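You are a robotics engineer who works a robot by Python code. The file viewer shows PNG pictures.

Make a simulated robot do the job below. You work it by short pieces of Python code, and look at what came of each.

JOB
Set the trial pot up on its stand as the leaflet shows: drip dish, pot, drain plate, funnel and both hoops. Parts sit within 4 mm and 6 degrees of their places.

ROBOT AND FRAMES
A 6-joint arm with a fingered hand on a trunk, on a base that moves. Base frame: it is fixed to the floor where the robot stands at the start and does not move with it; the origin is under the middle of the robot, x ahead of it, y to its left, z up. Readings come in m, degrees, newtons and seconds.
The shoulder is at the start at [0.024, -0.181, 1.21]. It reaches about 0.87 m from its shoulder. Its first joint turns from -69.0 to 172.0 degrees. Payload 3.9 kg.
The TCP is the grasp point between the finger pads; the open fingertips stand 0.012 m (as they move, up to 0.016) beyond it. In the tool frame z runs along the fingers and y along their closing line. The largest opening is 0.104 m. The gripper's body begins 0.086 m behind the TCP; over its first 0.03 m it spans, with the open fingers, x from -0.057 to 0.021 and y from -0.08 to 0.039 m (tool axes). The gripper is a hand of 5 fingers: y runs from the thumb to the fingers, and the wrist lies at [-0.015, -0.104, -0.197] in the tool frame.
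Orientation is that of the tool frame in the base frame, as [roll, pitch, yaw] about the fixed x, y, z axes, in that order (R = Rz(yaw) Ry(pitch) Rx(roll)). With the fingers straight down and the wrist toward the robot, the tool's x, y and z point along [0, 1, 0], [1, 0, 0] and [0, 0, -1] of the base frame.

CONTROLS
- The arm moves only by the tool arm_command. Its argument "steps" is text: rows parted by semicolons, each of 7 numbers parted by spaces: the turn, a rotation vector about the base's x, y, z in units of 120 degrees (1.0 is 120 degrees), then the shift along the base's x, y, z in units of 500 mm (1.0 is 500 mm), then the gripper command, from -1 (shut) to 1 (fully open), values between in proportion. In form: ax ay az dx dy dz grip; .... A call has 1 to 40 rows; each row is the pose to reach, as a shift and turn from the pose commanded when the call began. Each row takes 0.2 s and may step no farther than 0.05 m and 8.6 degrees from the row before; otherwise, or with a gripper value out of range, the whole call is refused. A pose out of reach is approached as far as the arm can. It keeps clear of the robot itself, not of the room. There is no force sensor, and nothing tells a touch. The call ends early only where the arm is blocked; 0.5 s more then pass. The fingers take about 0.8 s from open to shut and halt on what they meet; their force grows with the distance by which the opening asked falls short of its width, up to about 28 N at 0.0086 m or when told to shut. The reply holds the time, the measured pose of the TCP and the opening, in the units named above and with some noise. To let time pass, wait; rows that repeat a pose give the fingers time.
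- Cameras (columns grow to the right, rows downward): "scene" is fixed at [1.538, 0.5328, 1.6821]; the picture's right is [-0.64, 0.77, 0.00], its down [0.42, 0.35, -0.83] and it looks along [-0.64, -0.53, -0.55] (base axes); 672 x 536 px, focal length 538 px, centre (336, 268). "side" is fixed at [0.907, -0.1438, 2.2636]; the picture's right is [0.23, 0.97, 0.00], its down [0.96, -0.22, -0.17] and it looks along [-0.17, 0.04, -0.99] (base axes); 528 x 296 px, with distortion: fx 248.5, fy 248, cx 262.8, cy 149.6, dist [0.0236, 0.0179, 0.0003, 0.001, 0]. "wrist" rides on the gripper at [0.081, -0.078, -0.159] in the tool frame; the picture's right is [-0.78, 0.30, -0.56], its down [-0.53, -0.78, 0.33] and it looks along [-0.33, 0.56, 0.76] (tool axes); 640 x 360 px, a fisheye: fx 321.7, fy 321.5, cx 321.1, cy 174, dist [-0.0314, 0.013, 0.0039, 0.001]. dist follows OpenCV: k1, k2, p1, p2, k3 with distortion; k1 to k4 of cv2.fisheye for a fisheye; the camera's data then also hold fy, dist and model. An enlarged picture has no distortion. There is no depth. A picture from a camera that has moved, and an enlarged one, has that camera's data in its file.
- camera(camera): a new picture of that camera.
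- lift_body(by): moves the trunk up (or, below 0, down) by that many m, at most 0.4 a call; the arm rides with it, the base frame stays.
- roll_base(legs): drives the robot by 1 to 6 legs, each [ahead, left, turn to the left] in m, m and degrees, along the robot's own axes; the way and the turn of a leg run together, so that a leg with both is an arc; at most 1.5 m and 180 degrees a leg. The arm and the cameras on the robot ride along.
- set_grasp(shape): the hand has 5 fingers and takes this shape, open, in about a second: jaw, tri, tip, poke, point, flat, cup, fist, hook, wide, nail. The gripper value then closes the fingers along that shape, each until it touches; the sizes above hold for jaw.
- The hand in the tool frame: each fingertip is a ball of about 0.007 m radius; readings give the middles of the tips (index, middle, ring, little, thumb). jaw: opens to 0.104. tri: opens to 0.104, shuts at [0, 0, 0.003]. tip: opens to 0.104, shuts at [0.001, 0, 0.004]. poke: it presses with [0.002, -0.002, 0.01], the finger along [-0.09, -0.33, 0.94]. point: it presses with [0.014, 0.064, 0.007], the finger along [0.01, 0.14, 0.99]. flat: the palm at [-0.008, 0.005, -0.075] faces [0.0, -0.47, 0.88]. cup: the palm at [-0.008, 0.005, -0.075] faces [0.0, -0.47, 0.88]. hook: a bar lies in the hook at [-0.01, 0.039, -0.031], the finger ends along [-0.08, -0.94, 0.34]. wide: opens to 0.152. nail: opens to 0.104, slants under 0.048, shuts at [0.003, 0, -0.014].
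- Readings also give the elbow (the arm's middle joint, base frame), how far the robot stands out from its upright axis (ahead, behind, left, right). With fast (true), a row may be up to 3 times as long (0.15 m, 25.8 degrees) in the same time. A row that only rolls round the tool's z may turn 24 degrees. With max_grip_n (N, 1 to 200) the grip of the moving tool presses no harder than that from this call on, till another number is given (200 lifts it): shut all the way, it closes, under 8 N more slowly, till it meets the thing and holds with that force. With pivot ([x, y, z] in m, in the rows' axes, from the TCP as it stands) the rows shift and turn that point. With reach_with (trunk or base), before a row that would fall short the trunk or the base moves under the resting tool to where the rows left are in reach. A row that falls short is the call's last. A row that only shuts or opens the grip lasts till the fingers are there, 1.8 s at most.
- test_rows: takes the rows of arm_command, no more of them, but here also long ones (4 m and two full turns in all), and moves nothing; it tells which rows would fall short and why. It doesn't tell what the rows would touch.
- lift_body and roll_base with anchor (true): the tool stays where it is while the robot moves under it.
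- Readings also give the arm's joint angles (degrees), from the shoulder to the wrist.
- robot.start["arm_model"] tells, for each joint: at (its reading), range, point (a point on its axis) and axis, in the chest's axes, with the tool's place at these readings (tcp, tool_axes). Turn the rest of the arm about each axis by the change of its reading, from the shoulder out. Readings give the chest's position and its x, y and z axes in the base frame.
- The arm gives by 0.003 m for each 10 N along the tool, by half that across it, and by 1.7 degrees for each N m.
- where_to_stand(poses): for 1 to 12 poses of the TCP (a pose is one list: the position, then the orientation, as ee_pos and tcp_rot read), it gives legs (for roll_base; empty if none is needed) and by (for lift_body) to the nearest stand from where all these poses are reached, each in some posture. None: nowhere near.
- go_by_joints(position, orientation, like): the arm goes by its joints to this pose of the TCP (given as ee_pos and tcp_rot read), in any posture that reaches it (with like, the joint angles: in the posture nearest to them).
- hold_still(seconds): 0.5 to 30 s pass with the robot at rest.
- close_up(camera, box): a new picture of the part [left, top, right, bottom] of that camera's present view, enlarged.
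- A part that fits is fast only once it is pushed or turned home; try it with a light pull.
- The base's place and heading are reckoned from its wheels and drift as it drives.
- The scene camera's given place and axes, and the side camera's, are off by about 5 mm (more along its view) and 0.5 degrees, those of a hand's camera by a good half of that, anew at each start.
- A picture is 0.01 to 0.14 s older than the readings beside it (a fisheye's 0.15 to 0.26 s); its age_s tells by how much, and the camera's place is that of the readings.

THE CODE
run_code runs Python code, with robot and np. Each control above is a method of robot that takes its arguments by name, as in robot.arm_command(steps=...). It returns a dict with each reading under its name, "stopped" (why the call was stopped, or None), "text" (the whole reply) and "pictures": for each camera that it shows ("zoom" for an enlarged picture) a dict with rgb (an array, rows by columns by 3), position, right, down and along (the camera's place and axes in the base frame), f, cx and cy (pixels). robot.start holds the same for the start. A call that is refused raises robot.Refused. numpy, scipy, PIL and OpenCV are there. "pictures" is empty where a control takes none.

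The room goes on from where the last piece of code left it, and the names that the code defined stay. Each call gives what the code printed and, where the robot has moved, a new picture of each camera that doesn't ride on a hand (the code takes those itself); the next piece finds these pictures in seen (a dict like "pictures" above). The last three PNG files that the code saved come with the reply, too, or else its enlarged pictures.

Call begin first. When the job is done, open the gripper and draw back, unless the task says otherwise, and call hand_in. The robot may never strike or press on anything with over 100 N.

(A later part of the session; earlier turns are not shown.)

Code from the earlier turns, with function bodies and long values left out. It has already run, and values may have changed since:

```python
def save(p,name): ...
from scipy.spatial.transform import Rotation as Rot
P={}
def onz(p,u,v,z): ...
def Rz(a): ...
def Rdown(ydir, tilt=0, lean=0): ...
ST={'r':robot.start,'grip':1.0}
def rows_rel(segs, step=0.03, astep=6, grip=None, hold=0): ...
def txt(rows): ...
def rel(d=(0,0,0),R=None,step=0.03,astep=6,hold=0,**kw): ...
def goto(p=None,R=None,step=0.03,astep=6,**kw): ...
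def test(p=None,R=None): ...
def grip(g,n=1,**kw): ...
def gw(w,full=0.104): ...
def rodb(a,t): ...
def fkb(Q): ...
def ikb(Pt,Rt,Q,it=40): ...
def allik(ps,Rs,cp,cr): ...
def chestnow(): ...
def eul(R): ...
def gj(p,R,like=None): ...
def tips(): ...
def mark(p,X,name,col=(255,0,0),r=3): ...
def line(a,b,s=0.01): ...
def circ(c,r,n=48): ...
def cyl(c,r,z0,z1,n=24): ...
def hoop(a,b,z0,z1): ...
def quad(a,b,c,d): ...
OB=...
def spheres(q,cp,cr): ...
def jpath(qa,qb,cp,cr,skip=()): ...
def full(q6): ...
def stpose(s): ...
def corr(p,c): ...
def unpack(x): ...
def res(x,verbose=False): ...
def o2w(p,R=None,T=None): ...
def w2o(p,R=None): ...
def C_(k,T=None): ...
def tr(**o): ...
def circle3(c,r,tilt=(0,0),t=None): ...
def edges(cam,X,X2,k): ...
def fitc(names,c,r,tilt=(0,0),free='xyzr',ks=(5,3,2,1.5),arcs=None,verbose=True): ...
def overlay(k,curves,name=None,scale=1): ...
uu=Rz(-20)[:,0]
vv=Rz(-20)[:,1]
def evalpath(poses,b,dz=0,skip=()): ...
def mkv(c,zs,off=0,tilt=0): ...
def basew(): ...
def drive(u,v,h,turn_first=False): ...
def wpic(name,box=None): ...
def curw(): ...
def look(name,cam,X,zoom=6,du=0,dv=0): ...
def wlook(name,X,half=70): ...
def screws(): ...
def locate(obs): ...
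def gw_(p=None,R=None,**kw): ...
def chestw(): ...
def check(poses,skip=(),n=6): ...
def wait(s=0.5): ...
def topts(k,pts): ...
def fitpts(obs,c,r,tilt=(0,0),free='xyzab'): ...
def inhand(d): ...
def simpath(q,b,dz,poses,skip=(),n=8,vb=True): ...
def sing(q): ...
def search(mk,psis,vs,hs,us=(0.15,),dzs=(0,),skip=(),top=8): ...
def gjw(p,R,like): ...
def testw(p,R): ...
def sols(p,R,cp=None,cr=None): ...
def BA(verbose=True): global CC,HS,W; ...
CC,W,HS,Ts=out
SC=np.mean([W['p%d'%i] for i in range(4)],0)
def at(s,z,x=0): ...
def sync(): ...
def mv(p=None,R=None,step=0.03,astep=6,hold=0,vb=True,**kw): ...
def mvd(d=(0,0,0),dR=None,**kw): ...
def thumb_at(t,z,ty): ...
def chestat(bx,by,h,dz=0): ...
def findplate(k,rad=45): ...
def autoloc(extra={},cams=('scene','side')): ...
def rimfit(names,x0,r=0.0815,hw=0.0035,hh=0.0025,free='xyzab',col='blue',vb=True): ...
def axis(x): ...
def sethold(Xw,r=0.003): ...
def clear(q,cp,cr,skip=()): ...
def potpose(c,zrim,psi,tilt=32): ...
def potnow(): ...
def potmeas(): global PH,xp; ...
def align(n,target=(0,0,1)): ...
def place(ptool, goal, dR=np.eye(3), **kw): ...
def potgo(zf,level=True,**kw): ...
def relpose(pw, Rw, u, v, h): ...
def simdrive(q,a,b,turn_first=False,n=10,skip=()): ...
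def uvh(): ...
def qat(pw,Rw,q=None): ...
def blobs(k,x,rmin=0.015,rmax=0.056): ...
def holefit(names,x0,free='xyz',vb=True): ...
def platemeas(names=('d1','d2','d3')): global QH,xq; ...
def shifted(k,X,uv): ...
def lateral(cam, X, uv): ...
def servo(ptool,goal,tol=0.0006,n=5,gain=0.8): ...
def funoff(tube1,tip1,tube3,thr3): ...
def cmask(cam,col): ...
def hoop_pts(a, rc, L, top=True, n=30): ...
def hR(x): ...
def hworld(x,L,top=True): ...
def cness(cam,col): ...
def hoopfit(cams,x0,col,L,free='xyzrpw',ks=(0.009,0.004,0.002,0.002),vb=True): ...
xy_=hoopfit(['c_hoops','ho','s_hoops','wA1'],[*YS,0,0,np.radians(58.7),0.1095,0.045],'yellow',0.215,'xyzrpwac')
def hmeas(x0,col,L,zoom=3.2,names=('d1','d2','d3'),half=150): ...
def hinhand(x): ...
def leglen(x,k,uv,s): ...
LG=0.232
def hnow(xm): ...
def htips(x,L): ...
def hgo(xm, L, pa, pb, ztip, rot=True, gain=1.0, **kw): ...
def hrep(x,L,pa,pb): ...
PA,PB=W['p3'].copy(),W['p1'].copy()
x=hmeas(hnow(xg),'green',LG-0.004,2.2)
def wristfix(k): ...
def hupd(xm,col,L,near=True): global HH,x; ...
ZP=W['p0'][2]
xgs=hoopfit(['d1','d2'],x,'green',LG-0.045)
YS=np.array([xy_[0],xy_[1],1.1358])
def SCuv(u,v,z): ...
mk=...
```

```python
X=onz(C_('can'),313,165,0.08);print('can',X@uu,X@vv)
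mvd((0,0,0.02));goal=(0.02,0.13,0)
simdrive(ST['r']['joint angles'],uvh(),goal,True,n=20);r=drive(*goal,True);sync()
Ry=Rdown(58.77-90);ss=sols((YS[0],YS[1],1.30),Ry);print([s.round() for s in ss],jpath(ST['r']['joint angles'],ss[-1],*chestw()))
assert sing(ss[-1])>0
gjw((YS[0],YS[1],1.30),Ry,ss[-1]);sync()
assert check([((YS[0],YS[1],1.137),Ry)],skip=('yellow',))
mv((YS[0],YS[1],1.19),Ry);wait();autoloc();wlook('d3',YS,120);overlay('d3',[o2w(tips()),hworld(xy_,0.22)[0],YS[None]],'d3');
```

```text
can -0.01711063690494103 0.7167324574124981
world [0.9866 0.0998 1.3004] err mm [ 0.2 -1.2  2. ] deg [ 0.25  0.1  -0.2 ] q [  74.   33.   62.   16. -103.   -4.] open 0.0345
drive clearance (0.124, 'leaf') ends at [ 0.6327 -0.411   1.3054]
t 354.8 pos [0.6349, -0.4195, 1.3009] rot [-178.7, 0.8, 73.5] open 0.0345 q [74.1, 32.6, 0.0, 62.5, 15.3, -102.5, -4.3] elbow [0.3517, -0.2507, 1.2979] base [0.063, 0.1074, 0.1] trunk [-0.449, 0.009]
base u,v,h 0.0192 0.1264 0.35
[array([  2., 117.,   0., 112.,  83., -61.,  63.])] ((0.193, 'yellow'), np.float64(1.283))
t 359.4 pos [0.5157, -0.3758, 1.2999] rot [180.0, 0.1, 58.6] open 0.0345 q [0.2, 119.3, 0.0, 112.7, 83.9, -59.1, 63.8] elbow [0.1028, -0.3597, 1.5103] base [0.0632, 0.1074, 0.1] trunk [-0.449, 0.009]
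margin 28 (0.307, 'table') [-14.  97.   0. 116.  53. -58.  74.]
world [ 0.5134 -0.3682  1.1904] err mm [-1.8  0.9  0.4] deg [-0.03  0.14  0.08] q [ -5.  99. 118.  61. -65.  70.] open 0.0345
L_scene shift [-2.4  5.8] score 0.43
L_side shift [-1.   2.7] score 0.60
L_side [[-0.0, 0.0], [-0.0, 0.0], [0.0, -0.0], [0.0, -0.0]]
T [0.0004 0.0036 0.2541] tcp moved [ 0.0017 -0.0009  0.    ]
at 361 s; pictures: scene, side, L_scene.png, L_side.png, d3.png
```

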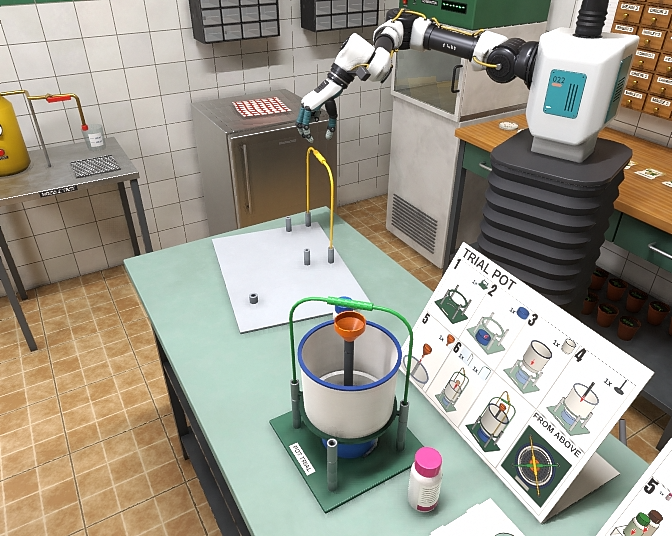

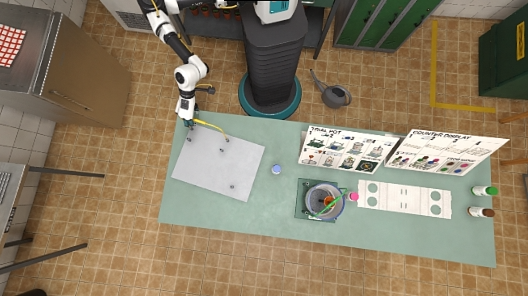

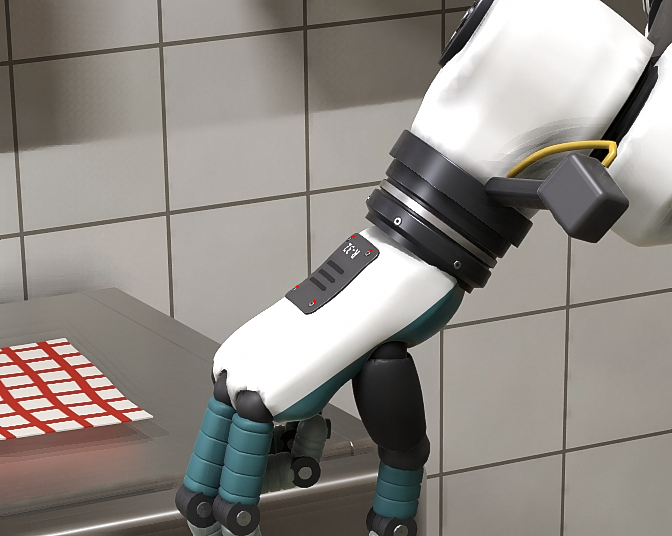

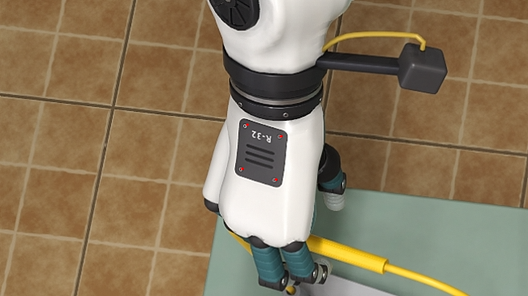

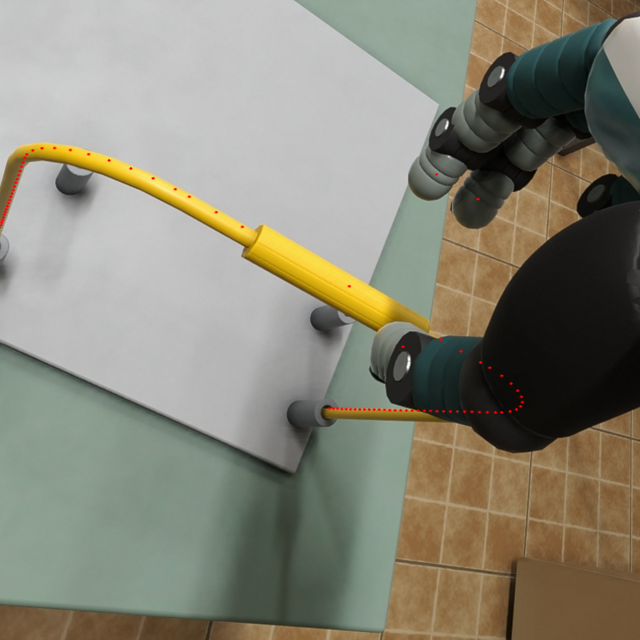

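```python
tg=np.array([YS[0],YS[1],1.1372]);mv(R=Ry,vb=False)
place(np.zeros(3),tg+[0,0,0.025],step=0.01);place(np.zeros(3),tg,step=0.006);servo(np.zeros(3),tg,tol=0.001,n=3);wait()
look('d0','scene',YS)
grip(-0.6,2,max_grip_n=14);grip(-1,3);print(ST['r']['opening'],ST['r']['fingertips'])
mvd((0,0,0.015),step=0.003);wait();x=xy_.copy();x[2]+=0.015;x=hmeas(x,'yellow',0.23,3.6)
assert x[2]>xy_[2]+0.01
mvd((0,0,0.045),step=0.004);wait(1);print(ST['r']['opening'],ST['r']['fingertips'])
x[2]+=0.045;x=hmeas(x,'yellow',0.25,3.6);HH=hinhand(x);print(HH[0],Rot.from_matrix(HH[1]@np.diag([1,-1,-1])).as_rotvec(degrees=True))
```

```text
world [ 0.516  -0.3711  1.162 ] err mm [-1.1 -1.1  0.6] deg [ 0.14  0.03 -0.02] q [ -9.  98. 117.  57. -62.  72.] open 0.0345
world [ 0.5155 -0.3689  1.1368] err mm [-0.8 -0.9  0.2] deg [ 0.14  0.03 -0.02] q [-14.  98. 117.  53. -60.  74.] open 0.0345
servo left mm [ 0.3  0.1 -0.4] iters 0
0.0059 [[0.0105, 0.0099, 0.0049], [-0.0083, 0.0109, 0.0051], [-0.0249, -0.0074, -0.0603], [-0.0356, -0.0082, -0.0641], [-0.0004, -0.0126, 0.0024]]
world [ 0.5155 -0.3682  1.1528] err mm [-0.8 -0.2  1.2] deg [ 0.14  0.03 -0.02] q [-11.  97. 118.  55. -62.  73.] open 0.0056
yellow [ 0.5139 -0.3694  1.1448] roll,pitch,yaw [-2.01 -1.16 58.98] a 0.1099 rc 0.0486 n [(31, 42), (29, 43), (33, 43)] med mm 0.39
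world [ 0.5155 -0.3682  1.1956] err mm [-0.8 -0.2 -1. ] deg [ 0.14  0.03 -0.02] q [ -5. 101. 118.  62. -65.  70.] open 0.0066
0.0066 [[0.0081, 0.0109, 0.0046], [-0.0101, 0.0112, 0.0029], [-0.0253, -0.0041, -0.0647], [-0.037, -0.0053, -0.0713], [-0.0004, -0.0126, 0.0024]]
yellow [ 0.5125 -0.3722  1.1893] roll,pitch,yaw [-1.84 -1.29 58.43] a 0.1099 rc 0.0486 n [(33, 42), (29, 42), (37, 38)] med mm 0.39
[-0.0047 -0.0001  0.0072] [-1.941   1.1854  0.3402]
at 373 s; pictures: scene, side, d1.png, d2.png, d3.png
```

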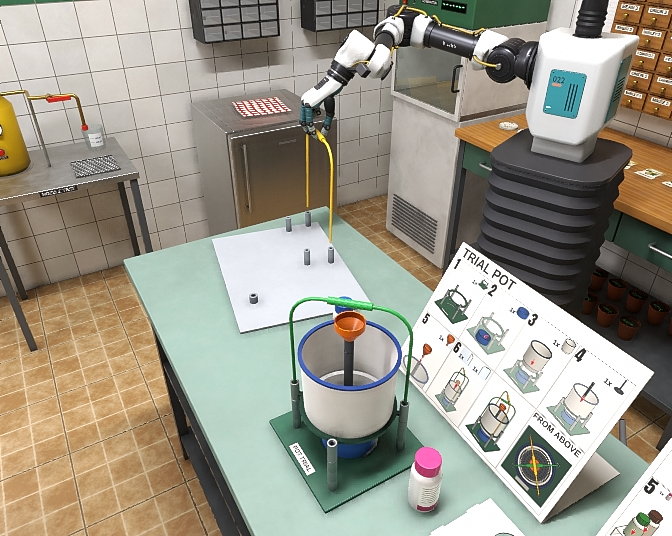

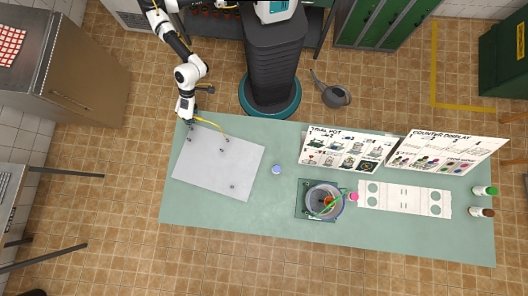

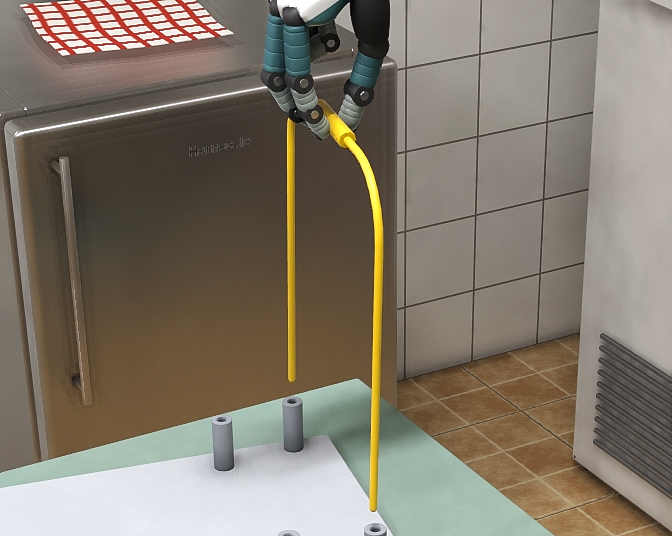

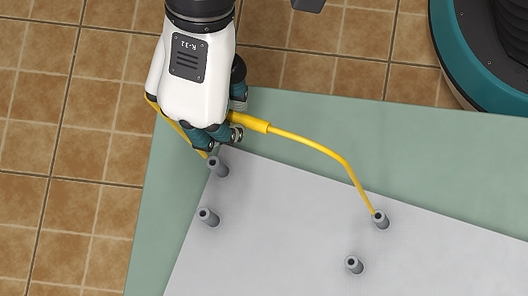

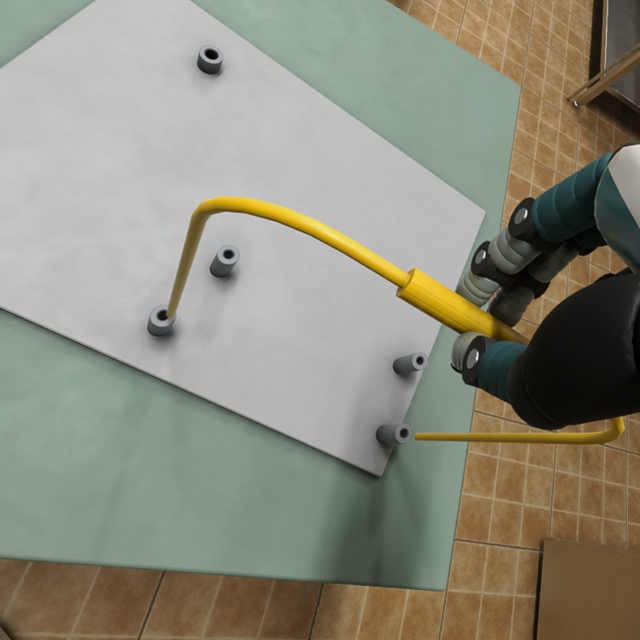

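```python
x2=hoopfit(['d1','d2'],x,'yellow',0.25,ks=(0.003,0.002,0.002));print(hinhand(x2)[0],leglen(x2,'d1',(292,380),-1),leglen(x2,'d1',(374,510),1))
mvd((0,0,0.02),step=0.005);wait(3);x2[2]+=0.02;x=hmeas(x2,'yellow',0.25,3.6,names=('d1','d2'));HH=hinhand(x);print(HH[0],ST['r']['fingertips'])
look('d0','scene',x[:3]);wlook('d3',x[:3],60);
```

```text
yellow [ 0.5163 -0.3693  1.1948] roll,pitch,yaw [-1.06  0.71 58.44] a 0.1099 rc 0.0486 n [(32, 41), (29, 43)] med mm 0.12
[-0.0003  0.0016  0.0017] (np.float64(0.263), np.float64(0.9)) (np.float64(0.26339999999999997), np.float64(1.4))
world [ 0.5148 -0.3679  1.2165] err mm [-1.5  0.1 -0.1] deg [ 0.14  0.03 -0.02] q [ -3. 103. 117.  66. -64.  69.] open 0.0061
yellow [ 0.5165 -0.3695  1.2138] roll,pitch,yaw [-1.71  0.3  59.61] a 0.1099 rc 0.0486 n [(32, 40), (33, 43)] med mm 0.18
[-0.0002  0.002   0.0028] [[0.0087, 0.01, 0.0041], [-0.0089, 0.0103, 0.0041], [-0.0253, -0.0041, -0.0647], [-0.037, -0.0053, -0.0713], [-0.0004, -0.0126, 0.0024]]
at 377 s; pictures: scene, side, d2.png, d0.png, d3.png
```

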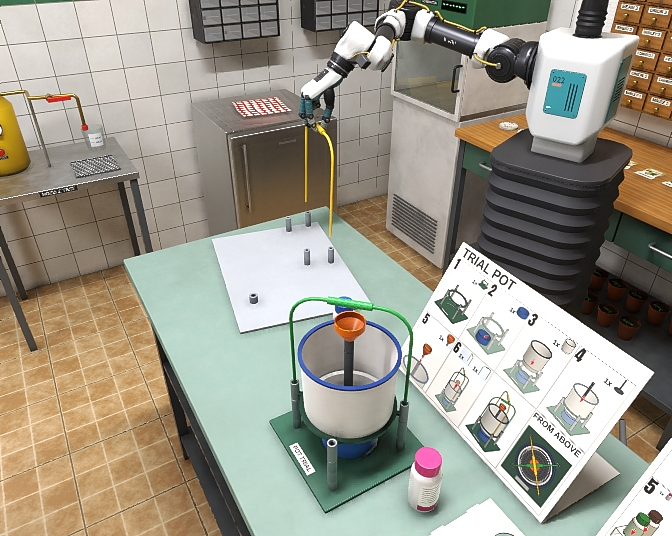

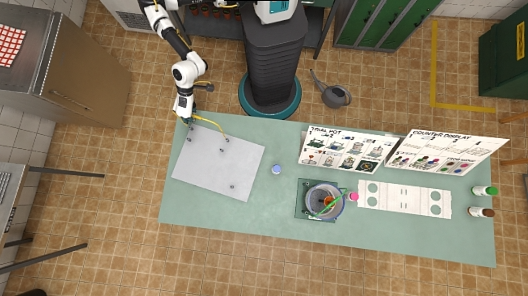

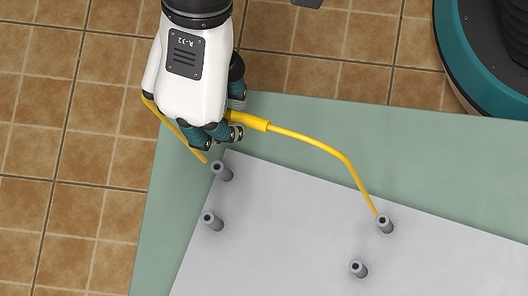

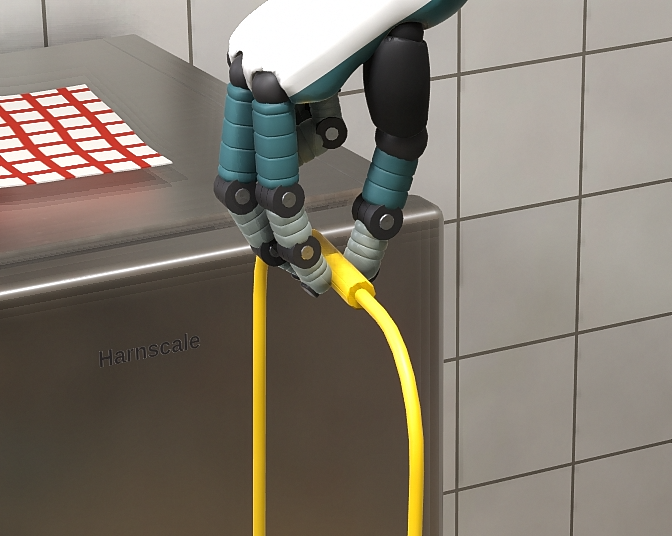

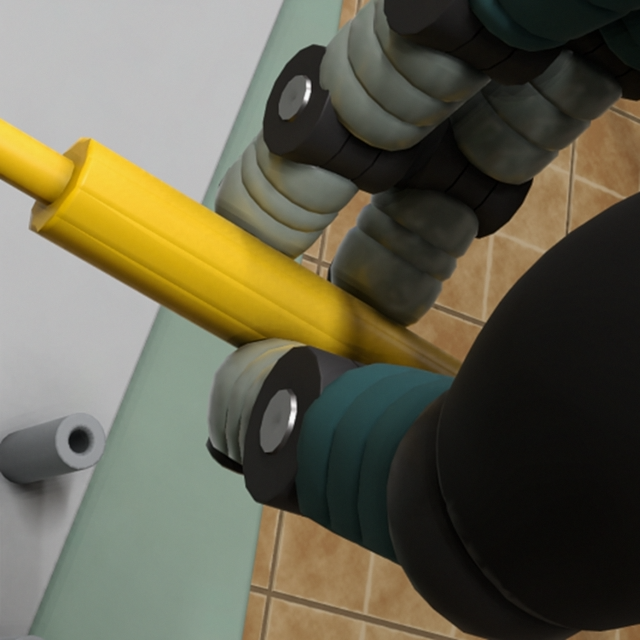

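```python
LY=0.263;del OB['yellow'];sethold(np.vstack(hoop_pts(x[6],x[7],LY))@hR(x).T+x[:3],0.003)
PA,PB=W['p0'].copy(),W['p2'].copy();Rs=Rdown(25.12-90);goal=(0.155,0.27,61);p,R=curw()
A1=((p[0]+0.02,p[1]-0.012,1.33),Ry);check([A1]);q=qat(*A1)
mid=(0.155,0.02,25);simdrive(q,uvh(),mid,n=15)
Bm=mid[0]*uu+mid[1]*vv;Bg=goal[0]*uu+goal[1]*vv;Am=Rz(mid[2]-goal[2]);pre=SCuv(0.03,0,1.368)
q=simpath(q,(Bm[0],Bm[1],mid[2]),0,[(Am@(pre-Bg)+Bm,Am@Rs)],n=12);print(sing(q))
simdrive(q,mid,goal,True,n=30);simdrive(q,mid,goal,True,n=30,skip=('h_pot',))
simpath(q,(Bg[0],Bg[1],goal[2]),0,[(SCuv(0,0,1.368),Rs),(SCuv(0,0,1.26),Rs),(SCuv(0,0,1.214),Rs)],skip=('h_posts',));
```

```text
margin 19 (0.293, 'h_bottle') [ -5. 128.   0. 104.  95. -52.  57.]
drive clearance (0.137, 'h_bottle') ends at [ 0.7886 -0.2866  1.3307]
  at [ 0.754 -0.572  1.368] [-28. 128.   0.  53. 100. -93.  97.] margin 19 (0.161, 'h_bottle') jump 12
0.04217575176398188
drive clearance (0.02, 'h_pot') ends at [1.041  0.1194 1.368 ]
drive clearance (0.038, 'h_green') ends at [1.041  0.1194 1.368 ]
  at [1.013 0.13  1.368] [-17. 126.   0.  66.  94. -98. 105.] margin 17 (0.021, 'h_pot') jump 2
  at [1.013 0.13  1.26 ] [-16. 114.   0.  79.  83. -96. 117.] margin 17 (0.021, 'h_pot') jump 2
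  at [1.013 0.13  1.214] [-18. 110.   0.  81.  80. -93. 120.] margin 17 (0.021, 'h_pot') jump 2
at 377 s; pictures: none, as the robot has not moved
```

```python
mv(*A1,step=0.012);r=drive(*mid);sync()
p_,R_=relpose(pre,Rs,*goal);assert check([(p_,R_)],n=12)
p,R=curw();mv((p+p_)/2,Rot.from_rotvec(Rot.from_matrix(R_@R.T).as_rotvec()/2).as_matrix()@R,step=0.012,astep=2);mv(p_,R_,step=0.012,astep=2)
r=drive(0.155,0.04,61,True);sync();wait();autoloc();print(ST['r']['fingertips'])
x=hmeas(hnow(xy_),'yellow',LY-0.004,2.2,names=('d1','d2'));HH=hinhand(x);print(HH[0]);t=htips(x,LY);print([(round((a-SC)@uu,4),round((a-SC)@vv,4),round(a[2],4)) for a in t])
sethold(np.vstack(hoop_pts(x[6],x[7],LY))@hR(x).T+x[:3],0.003)
```

```text
world [ 0.5328 -0.3808  1.3308] err mm [-2.  -0.6  0.8] deg [ 0.05  0.09 -0.02] q [ -4. 129. 105.  96. -52.  58.] open 0.0051
t 382.2 pos [0.7837, -0.2939, 1.3308] rot [-180.0, -0.1, 82.9] open 0.0044 q [-4.2, 129.1, 0.0, 105.0, 95.6, -52.3, 57.8] elbow [0.3888, -0.4107, 1.5557] base [0.1523, -0.0379, 24.6] trunk [-0.449, 0.008]
base u,v,h 0.1552 0.0207 24.85
margin 18 (0.161, 'h_bottle') [-29. 129.   0.  51. 100. -93.  96.]
world [ 0.7704 -0.4302  1.3488] err mm [ 1.  -0.3 -0.6] deg [0.42 0.24 0.19] q [ -2. 122.  94.  85. -82.  87.] open 0.0058
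world [ 0.7534 -0.5738  1.3681] err mm [ 0.1 -0.8  0.1] deg [-0.04  0.31  0.08] q [-27. 129.  53.  99. -94.  97.] open 0.0055
t 396.4 pos [0.9649, -0.0973, 1.3686] rot [-179.9, 0.2, 25.5] open 0.0054 q [-26.5, 128.8, 0.0, 53.5, 99.0, -93.5, 97.4] elbow [0.6042, -0.1153, 1.517] base [0.1585, -0.016, 60.9] trunk [-0.449, 0.008]
base u,v,h 0.1534 0.0434 61.15
L_scene shift [-4.1 13.9] score 0.20
L_side shift [-0.7 -6.2] score 0.50
T [0.0004 0.0036 0.2541] tcp moved [0. 0. 0.]
[[0.0099, 0.0103, 0.0037], [-0.0087, 0.0113, 0.0038], [-0.0253, -0.0041, -0.0647], [-0.037, -0.0053, -0.0713], [0.0006, -0.0115, 0.0036]]
yellow [ 0.9638 -0.0906  1.3628] roll,pitch,yaw [-1.64 -1.32 27.19] a 0.1099 rc 0.0486 n [(37, 40), (25, 27)] med mm 0.13
[ 0.0005 -0.0011  0.0048]
[(np.float64(-0.0358), np.float64(-0.305), np.float64(1.0975)), (np.float64(0.1136), np.float64(-0.1437), np.float64(1.1025))]
at 397 s; pictures: scene, side, d1.png, d2.png, d3.png
```

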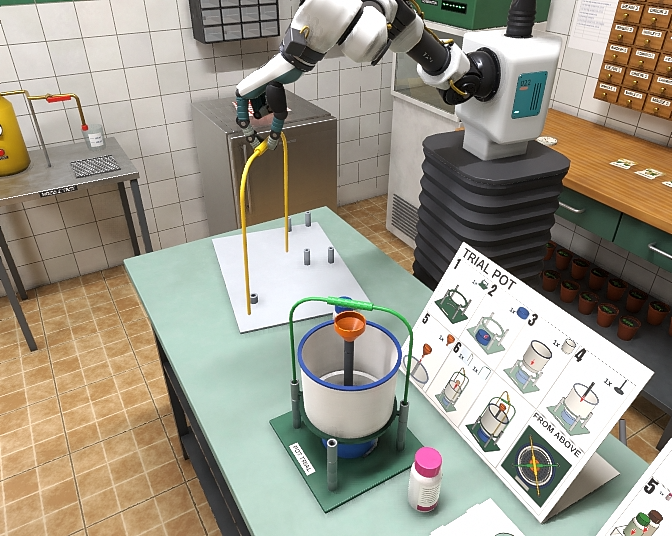

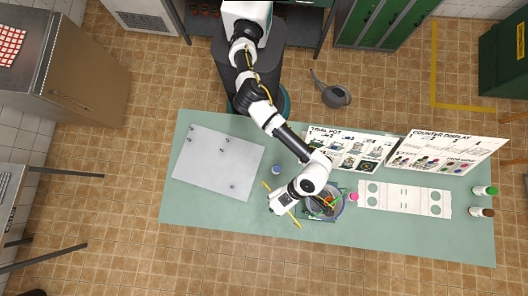

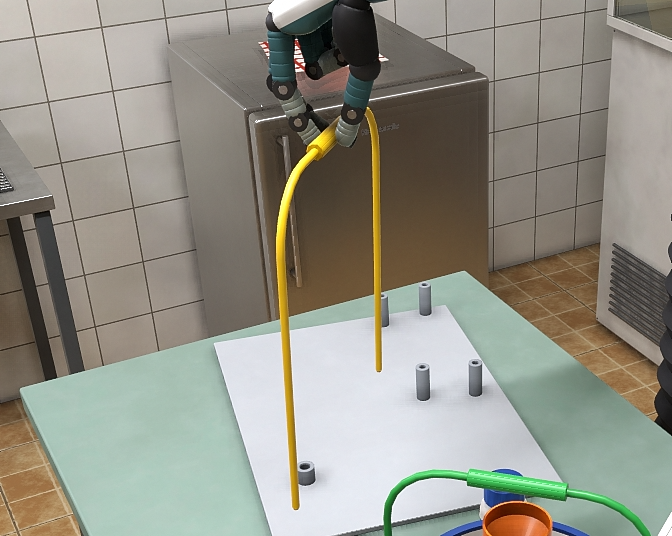

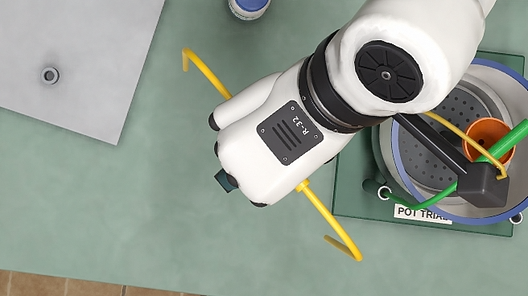

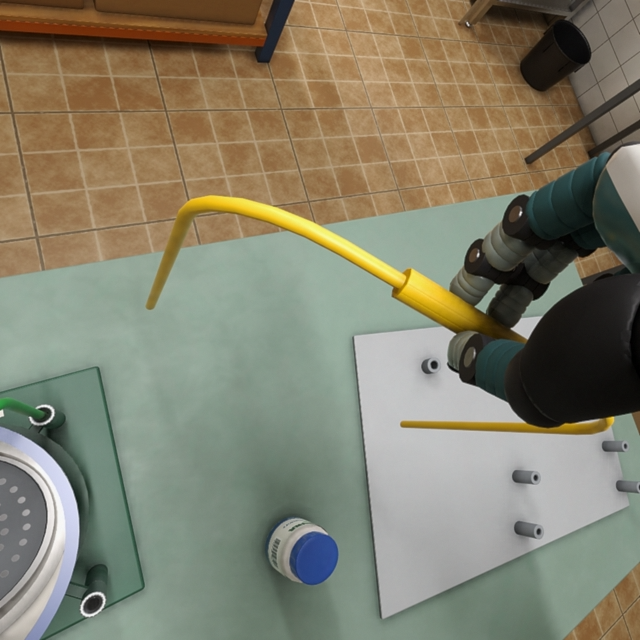

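```python
mvd((0,0,0.005),step=0.003)
dd,s=findplate('L_side');locate({'L_side':dd,'d3':dict(p0=(93,604),t1=(354,335),t2=(382,616))})
simdrive(ST['r']['joint angles'],uvh(),goal,n=30);r=drive(*goal);sync();wait();print(ST['r']['fingertips'])
look('L_side','side',screws().mean(0));dd,s=findplate('L_side')
x=hmeas(hnow(xy_),'yellow',LY-0.004,2.0,names=('d1','d2'));hrep(x,LY,PA,PB)
```

```text
world [ 0.964  -0.0897  1.3723] err mm [-1.8 -0.3 -1.3] deg [ 0.13 -0.05 -0.  ] q [-27. 129.  52. 100. -94.  96.] open 0.0054
L_side shift [-5.5 -5.9] score 0.50
L_side [[-1.5, 0.2], [-1.6, -0.1], [-1.0, 0.3], [-1.1, -0.1]]
d3 [[3.2, -3.4], [1.6, 0.4], [2.0, 1.2]]
T [-0.0031  0.0009  0.4068] tcp moved [-0.0033 -0.0001  0.    ]
drive clearance (0.023, 'h_pot') ends at [1.0377 0.1228 1.3793]
t 400.7 pos [1.048, 0.1151, 1.3718] rot [-179.8, 0.1, 25.1] open 0.0055 q [-27.1, 129.3, 0.0, 52.3, 99.7, -93.6, 96.5] elbow [0.6882, 0.1018, 1.5202] base [0.2444, 0.2013, 60.5] trunk [-0.449, 0.008]
base u,v,h 0.1557 0.2737 60.91
[[0.0099, 0.0103, 0.0037], [-0.0087, 0.0113, 0.0038], [-0.0253, -0.0041, -0.0647], [-0.037, -0.0053, -0.0713], [0.0006, -0.0115, 0.0036]]
L_side shift [0.4 1.9] score 0.49
yellow [1.0465 0.1237 1.368 ] roll,pitch,yaw [-1.86 -1.3  27.1 ] a 0.1099 rc 0.0486 n [(28, 41), (43, 41)] med mm 0.12
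tip offsets mm [ 43.8 -14.4 116.4] [ 41.6  -7.2 121.4]
at 401 s; pictures: scene, side, d1.png, d2.png, d3.png
```

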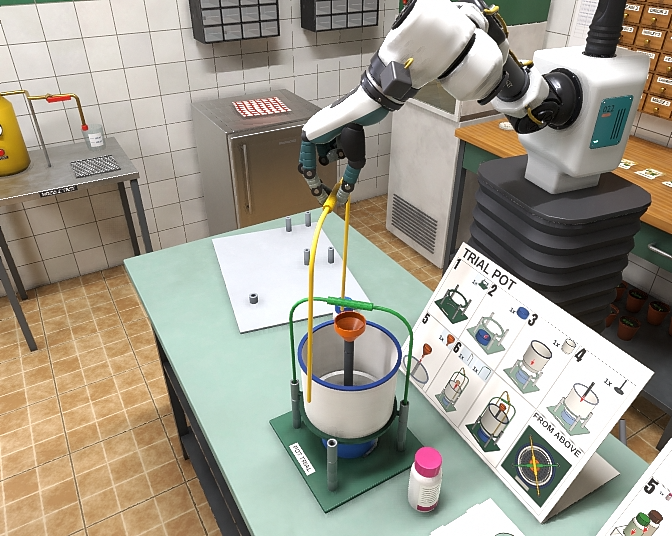

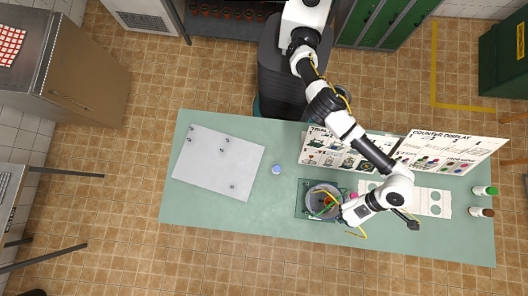

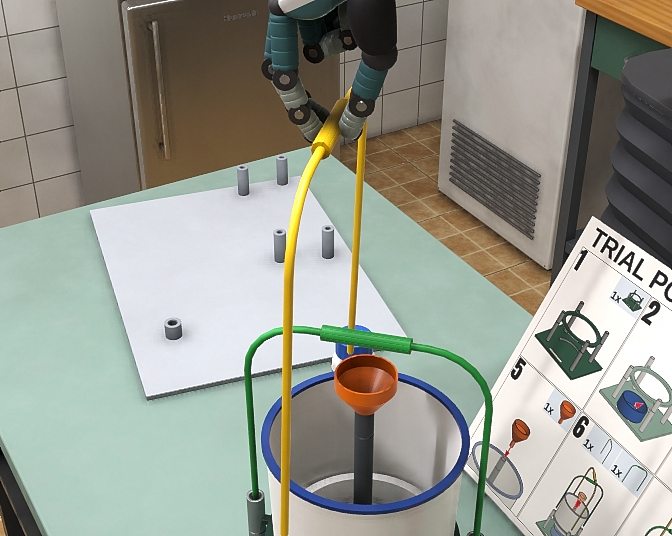

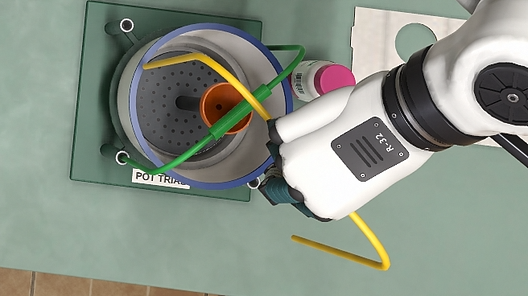

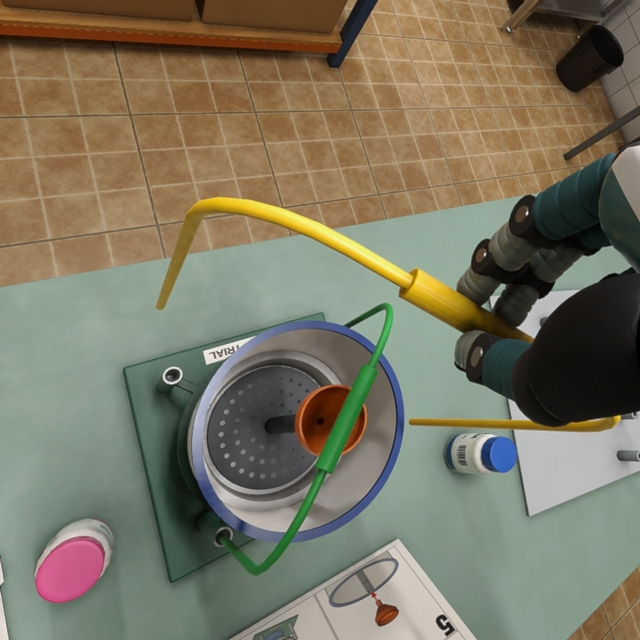

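```python
locate({'L_side':dd,'d3':dict(p2=(172,376))});HH=hinhand(x)
def hupd(xm,col,L):
    global HH,x
    x0=hnow(xm);c=x0[:3]-[0,0,0.12];look('d0','scene',c,2.0);wlook('d3',c,150)
    look('d1','scene',np.array([SC[0],SC[1],1.03]),3.0);look('d2','side',np.array([SC[0],SC[1],1.12]),4.6)
    Lv=min(L-0.004,x0[2]-ZP-0.004)
    x=hoopfit(['d0','d1','d2'],x0,col,Lv,vb=False);HH=hinhand(x)
    print('rpy',np.degrees(x[3:6]).round(2),'z %.4f'%x[2],'in hand',HH[0],Rot.from_matrix(HH[1]@np.diag([1,-1,-1])).as_rotvec(degrees=True).round(2));hrep(x,L,PA,PB)
    save(P['d3'],'d3.png')
hgo(xy_,LY,PA,PB,1.104,step=0.004,astep=0.5);wait();hupd(xy_,'yellow',LY)
t=htips(x,LY);assert np.linalg.norm((t[0]-PA)[:2])<0.013 and np.linalg.norm((t[1]-PB)[:2])<0.013
hgo(xy_,LY,PA,PB,1.05,step=0.005,astep=0.4);wait();hupd(xy_,'yellow',LY)
hgo(xy_,LY,PA,PB,ZP+0.015,step=0.005,astep=0.4);wait();hupd(xy_,'yellow',LY)
```

```text
L_side [[-0.2, -0.1], [-0.9, 0.4], [-0.8, -0.9], [-1.5, -0.3]]
d3 [[5.4, -0.1]]
T [-0.0045  0.0194 -0.6439] tcp moved [ 0.0006 -0.0008  0.    ]
world [1.0106 0.1297 1.373 ] err mm [-0.7  1.1  2.2] deg [-0.01  0.02 -0.09] q [ -18.  127.   64.   97. -100.  104.] open 0.0055
rpy [-0.18  0.09 25.06] z 1.3681 in hand [0.0011 0.0016 0.0047] [-2.02  1.47 -2.82]
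tip offsets mm [ -1.4  -2.2 118.9] [ -0.2  -2.  118.6]
world [1.012  0.1303 1.317 ] err mm [-0.1  0.5  1.2] deg [ 0.04 -0.31 -0.27] q [-15. 121.  72.  92. -99. 111.] open 0.0072
rpy [ 1.05  0.24 24.37] z 1.3129 in hand [0.0006 0.001  0.0041] [-1.08  0.81 -2.04]
tip offsets mm [-4.3  5.  64.1] [-1.9  2.8 63.2]
world [1.0131 0.131  1.2675] err mm [1.  1.2 0.3] deg [ 0.06 -0.01 -0.13] q [-15. 115.  78.  86. -98. 116.] open 0.0072
rpy [ 0.43  0.7  25.7 ] z 1.2652 in hand [0.0002 0.0006 0.0025] [-0.81  0.37 -2.35]
tip offsets mm [-3.5  0.2 17.3] [-3.4  2.7 14.5]
at 411 s; pictures: scene, side, d1.png, d2.png, d3.png
```

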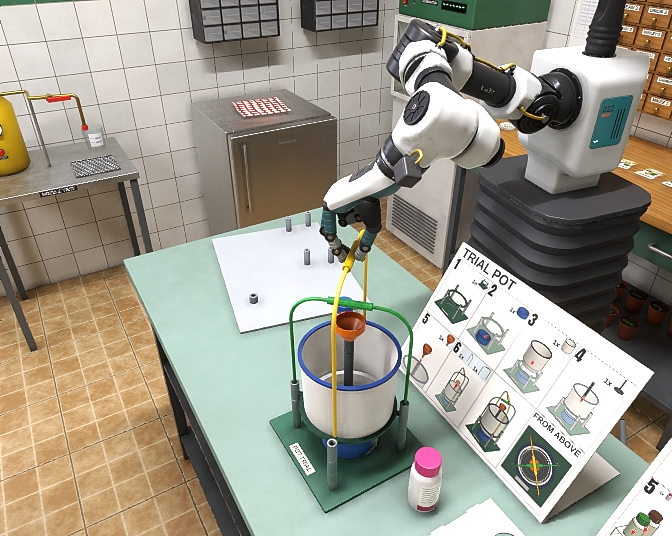

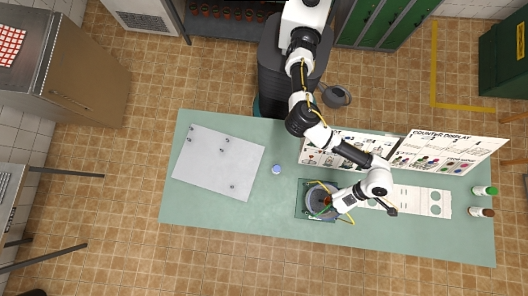

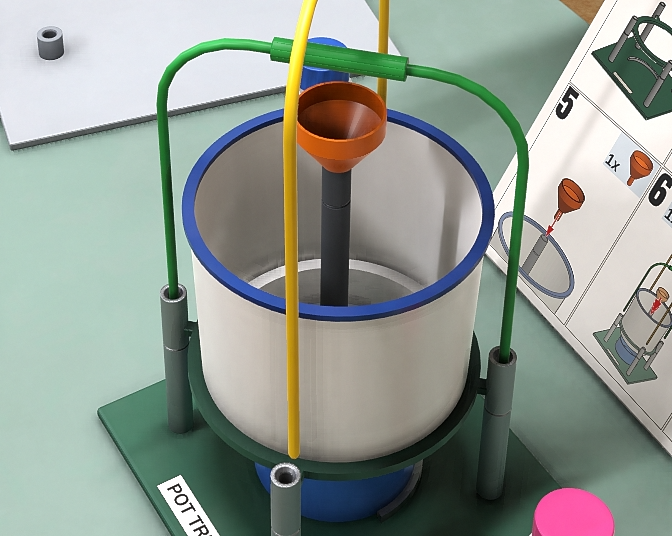

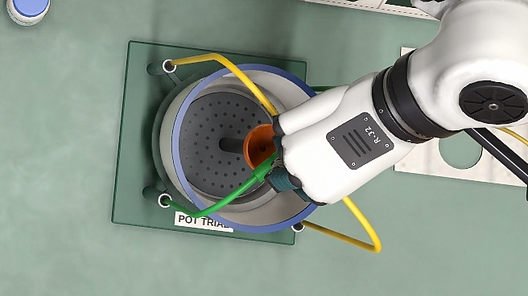

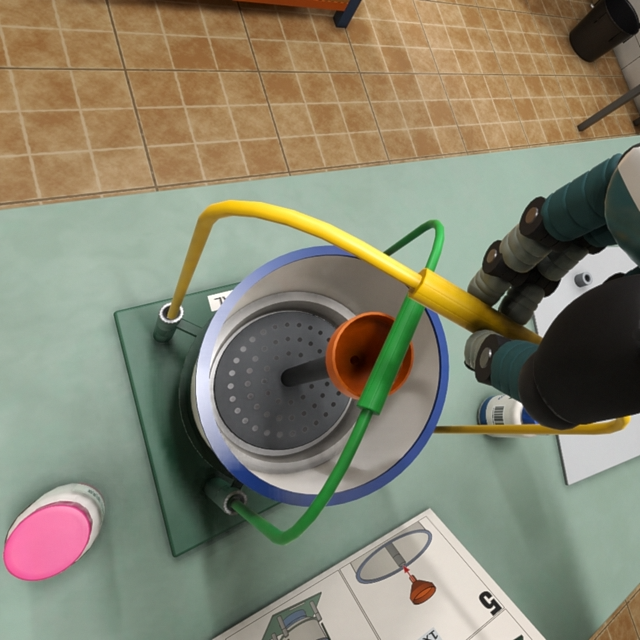

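```python
for i,z in enumerate([0.009,0.007,0.006]):
    hgo(xy_,LY,PA,PB,ZP+z,step=0.0012,astep=0.2,gain=1 if i==0 else 0.6);wait();hupd(xy_,'yellow',LY);t=htips(x,LY)
    if max(np.linalg.norm((t[0]-PA)[:2]),np.linalg.norm((t[1]-PB)[:2]))<0.0015: break
look('e1','scene',PB+[0,0,0.01]);look('e2','side',(PA+PB)/2)
```

```text
world [1.0117 0.1313 1.2615] err mm [-0.1  2.5  1.2] deg [0.16 0.27 0.03] q [-14. 114.  80.  84. -98. 118.] open 0.0072
rpy [ 0.15  0.12 25.19] z 1.2575 in hand [-0.0002  0.0018  0.004 ] [-0.87  0.46 -2.34]
tip offsets mm [-2.1  0.   8.5] [-1.1  0.7  8. ]
world [1.0136 0.1306 1.2614] err mm [0.7 2.  2.4] deg [0.21 0.37 0.06] q [-14. 114.  79.  84. -98. 118.] open 0.0069
rpy [-1.03  0.9  25.81] z 1.2562 in hand [-0.001   0.0007  0.0052] [-2.07 -0.3  -2.95]
tip offsets mm [-1.8 -7.8  8.7] [-1.8 -5.   5.2]
world [1.0142 0.1331 1.2605] err mm [0.5 1.8 2.4] deg [-0.01 -0.26  0.07] q [-14. 114.  79.  84. -97. 119.] open 0.0069
rpy [-0.73  0.21 24.89] z 1.2559 in hand [0.0003 0.0015 0.0046] [-1.93 -0.62 -2.43]
tip offsets mm [ 1.8 -0.9  7. ] [ 3.4 -1.3  6.2]
at 416 s; pictures: scene, side, d3.png, e1.png, e2.png
```

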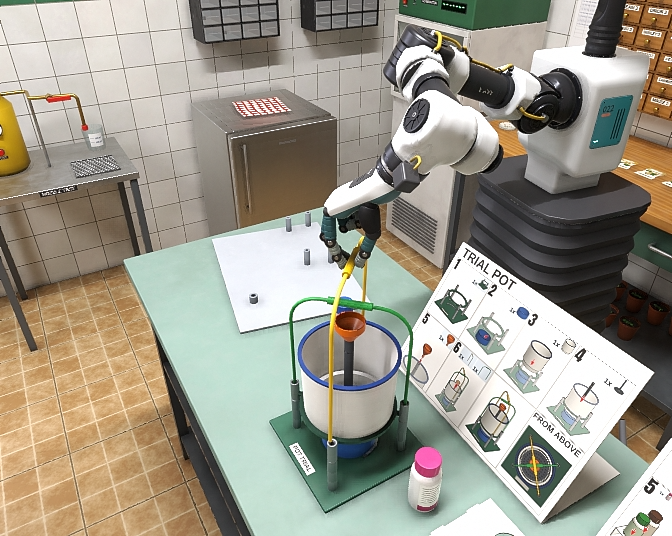

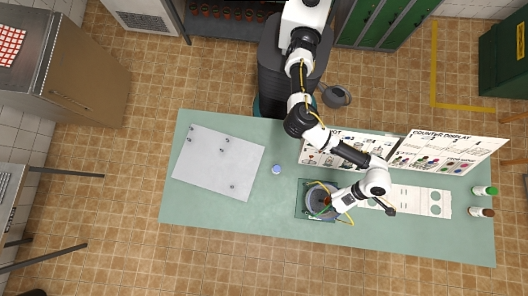

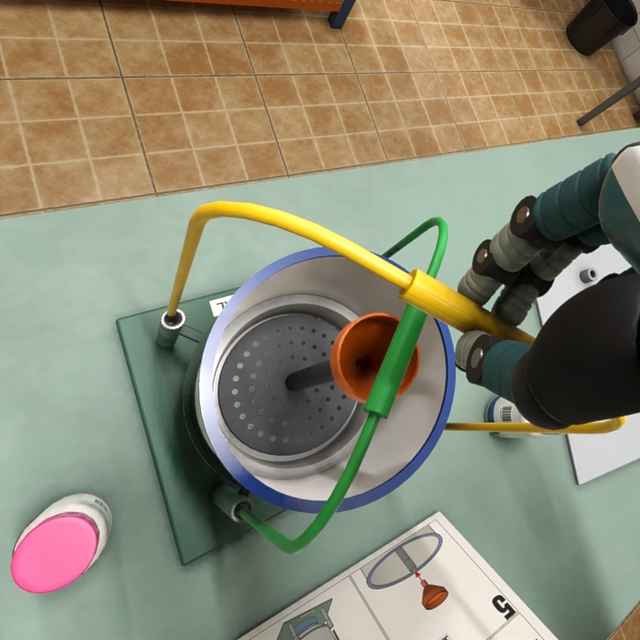

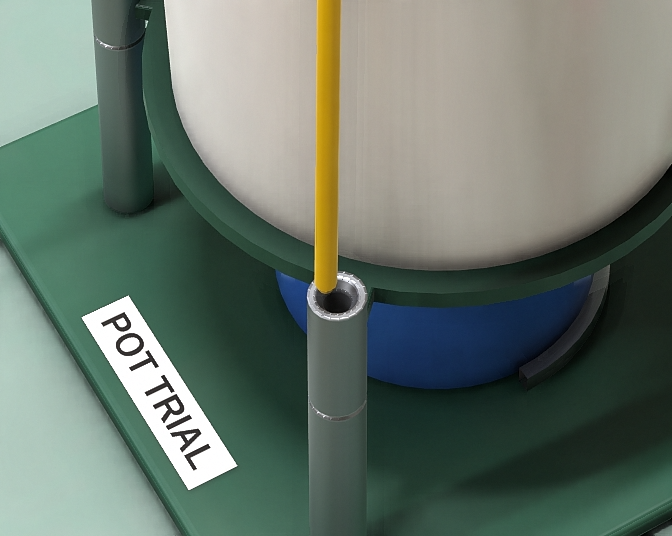

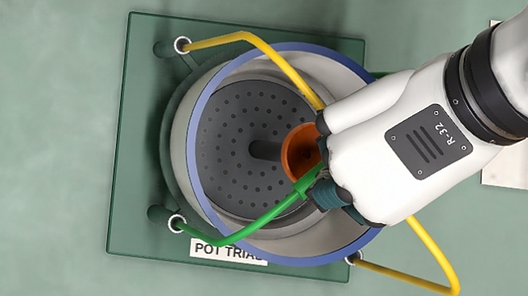

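```python
for i in range(5):
    t=htips(x,LY);e=(t[0]-PA+t[1]-PB)/2;worst=max(np.linalg.norm((t[0]-PA)[:2]),np.linalg.norm((t[1]-PB)[:2]))
    if worst<0.0018: break
    mvd((-e[0]*0.85,-e[1]*0.85,(0.0045-e[2])*0.8),step=0.001);wait();hupd(xy_,'yellow',LY)
t=htips(x,LY);worst=max(np.linalg.norm((t[0]-PA)[:2]),np.linalg.norm((t[1]-PB)[:2]));print('worst',worst)
if worst<0.0018:
    e=(t[0]-PA+t[1]-PB)/2;mvd((-e[0]*0.5,-e[1]*0.5,-e[2]-0.005),step=0.0012);wait();hupd(xy_,'yellow',LY)
look('e1','scene',PB+[0,0,0.01]);look('e2','side',(PA+PB)/2);print(ST['r']['fingertips'])
```

```text
world [1.0131 0.1341 1.2572] err mm [1.7 1.8 0.7] deg [-0.01 -0.26  0.07] q [-14. 113.  80.  83. -98. 119.] open 0.0069
rpy [-0.71  0.12 24.89] z 1.2540 in hand [-0.0008  0.0006  0.0031] [-1.91 -0.53 -2.43]
tip offsets mm [-0.3  0.6  5. ] [1.2 0.2 4.5]
worst 0.0012307631066138013
world [1.0117 0.1341 1.2474] err mm [0.5 1.9 0.7] deg [-0.01 -0.26  0.07] q [-14. 112.  81.  82. -98. 120.] open 0.007
rpy [-0.73  0.24 24.86] z 1.2437 in hand [0.0003 0.0015 0.0036] [-2.03 -0.55 -2.5 ]
tip offsets mm [-0.7 -0.1 -5.1] [ 0.8 -0.5 -6.1]
[[0.0089, 0.0099, 0.0039], [-0.0096, 0.0109, 0.0031], [-0.0253, -0.0041, -0.0647], [-0.037, -0.0053, -0.0713], [-0.0004, -0.0118, 0.0028]]
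at 420 s; pictures: scene, side, d3.png, e1.png, e2.png
```

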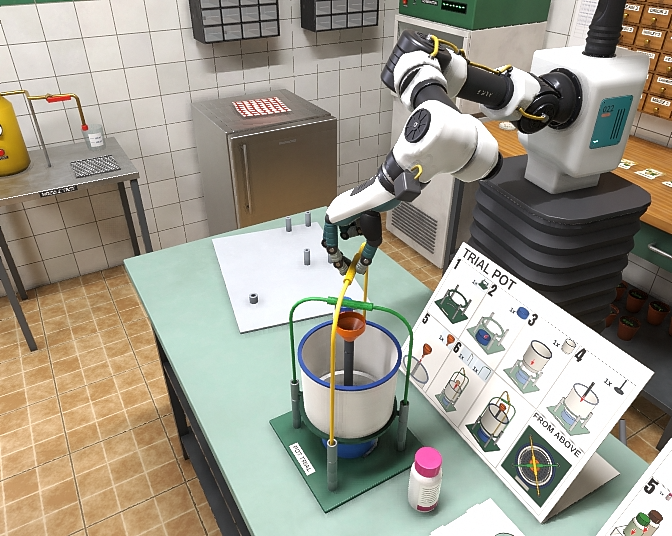

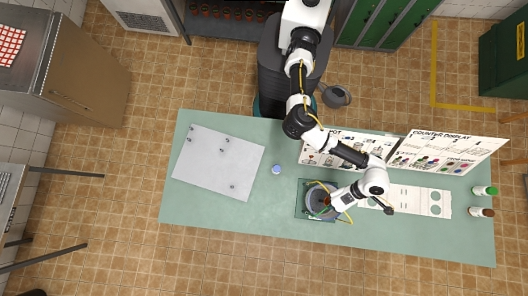

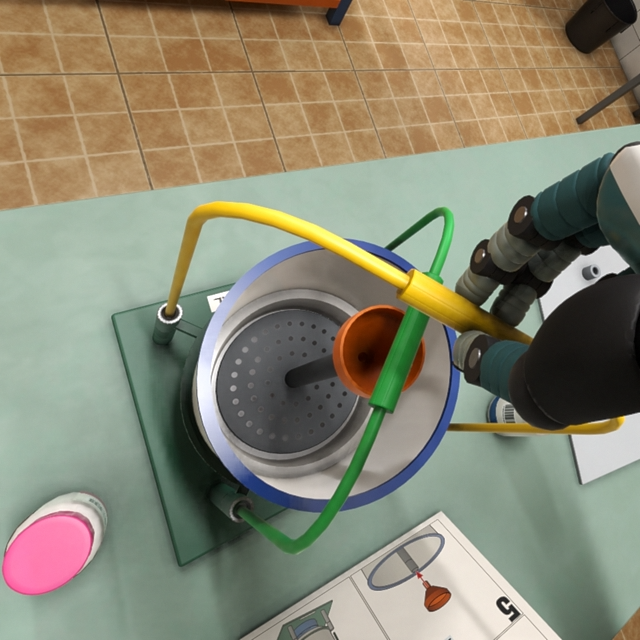

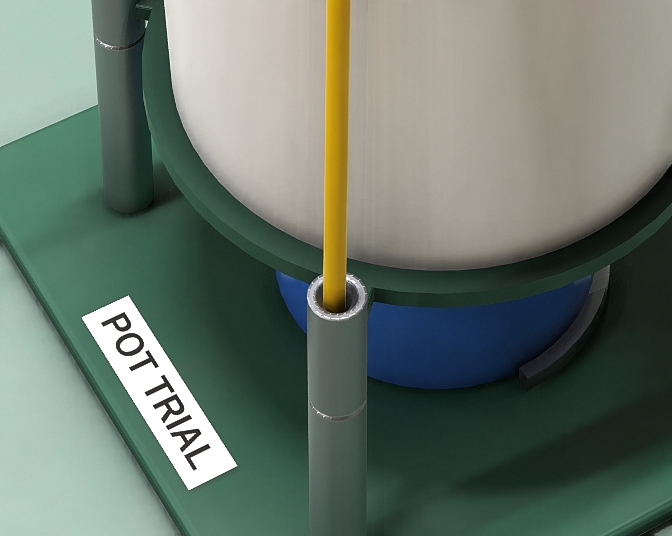

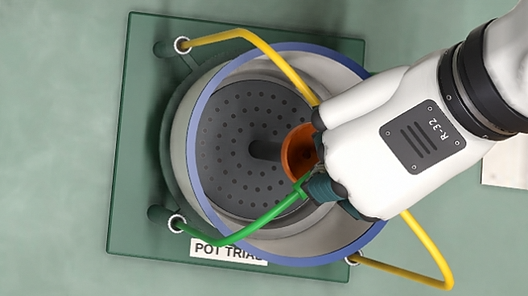

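```python
e=(x[:3]-SC);mvd((-e[0]*0.8,-e[1]*0.8,-0.019),step=0.0018);wait();hupd(xy_,'yellow',LY)
t=htips(x,LY);dep=ZP-t[:,2].mean();print('depth',dep,(x[:3]-SC)[:2]*1000)
assert dep>0.02
e=(x[:3]-SC);mvd((-e[0]*0.7,-e[1]*0.7,-(0.0365-dep)),step=0.0015);wait();hupd(xy_,'yellow',LY);print(ST['r']['fingertips'])
look('e1','scene',x[:3]-[0,0,0.02]);
```

```text
world [1.0119 0.1306 1.2287] err mm [0.6 1.  1. ] deg [ 0.09 -0.22 -0.03] q [-13. 109.  82.  79. -98. 121.] open 0.007
rpy [-0.09 -0.22 24.85] z 1.2244 in hand [-0.0003  0.0013  0.0044] [-1.37 -0.21 -2.49]
tip offsets mm [ -0.7   0.  -25.3] [  0.9  -0.5 -24.5]
depth 0.024879669378790603 [-0.7662 -0.2869]
world [1.0116 0.1301 1.2171] err mm [-0.3  0.3  1. ] deg [ 0.09 -0.22 -0.03] q [-14. 108.  82.  79. -97. 122.] open 0.007
rpy [-0.16 -0.15 24.78] z 1.2132 in hand [0.0003 0.0007 0.004 ] [-1.45 -0.28 -2.43]
tip offsets mm [ -1.    0.1 -36.3] [  0.6  -0.6 -35.8]
[[0.0073, 0.0101, 0.0045], [-0.0096, 0.0109, 0.0031], [-0.0253, -0.0041, -0.0647], [-0.037, -0.0053, -0.0713], [-0.0004, -0.0118, 0.0028]]
at 426 s; pictures: scene, side, d2.png, d3.png, e1.png
```

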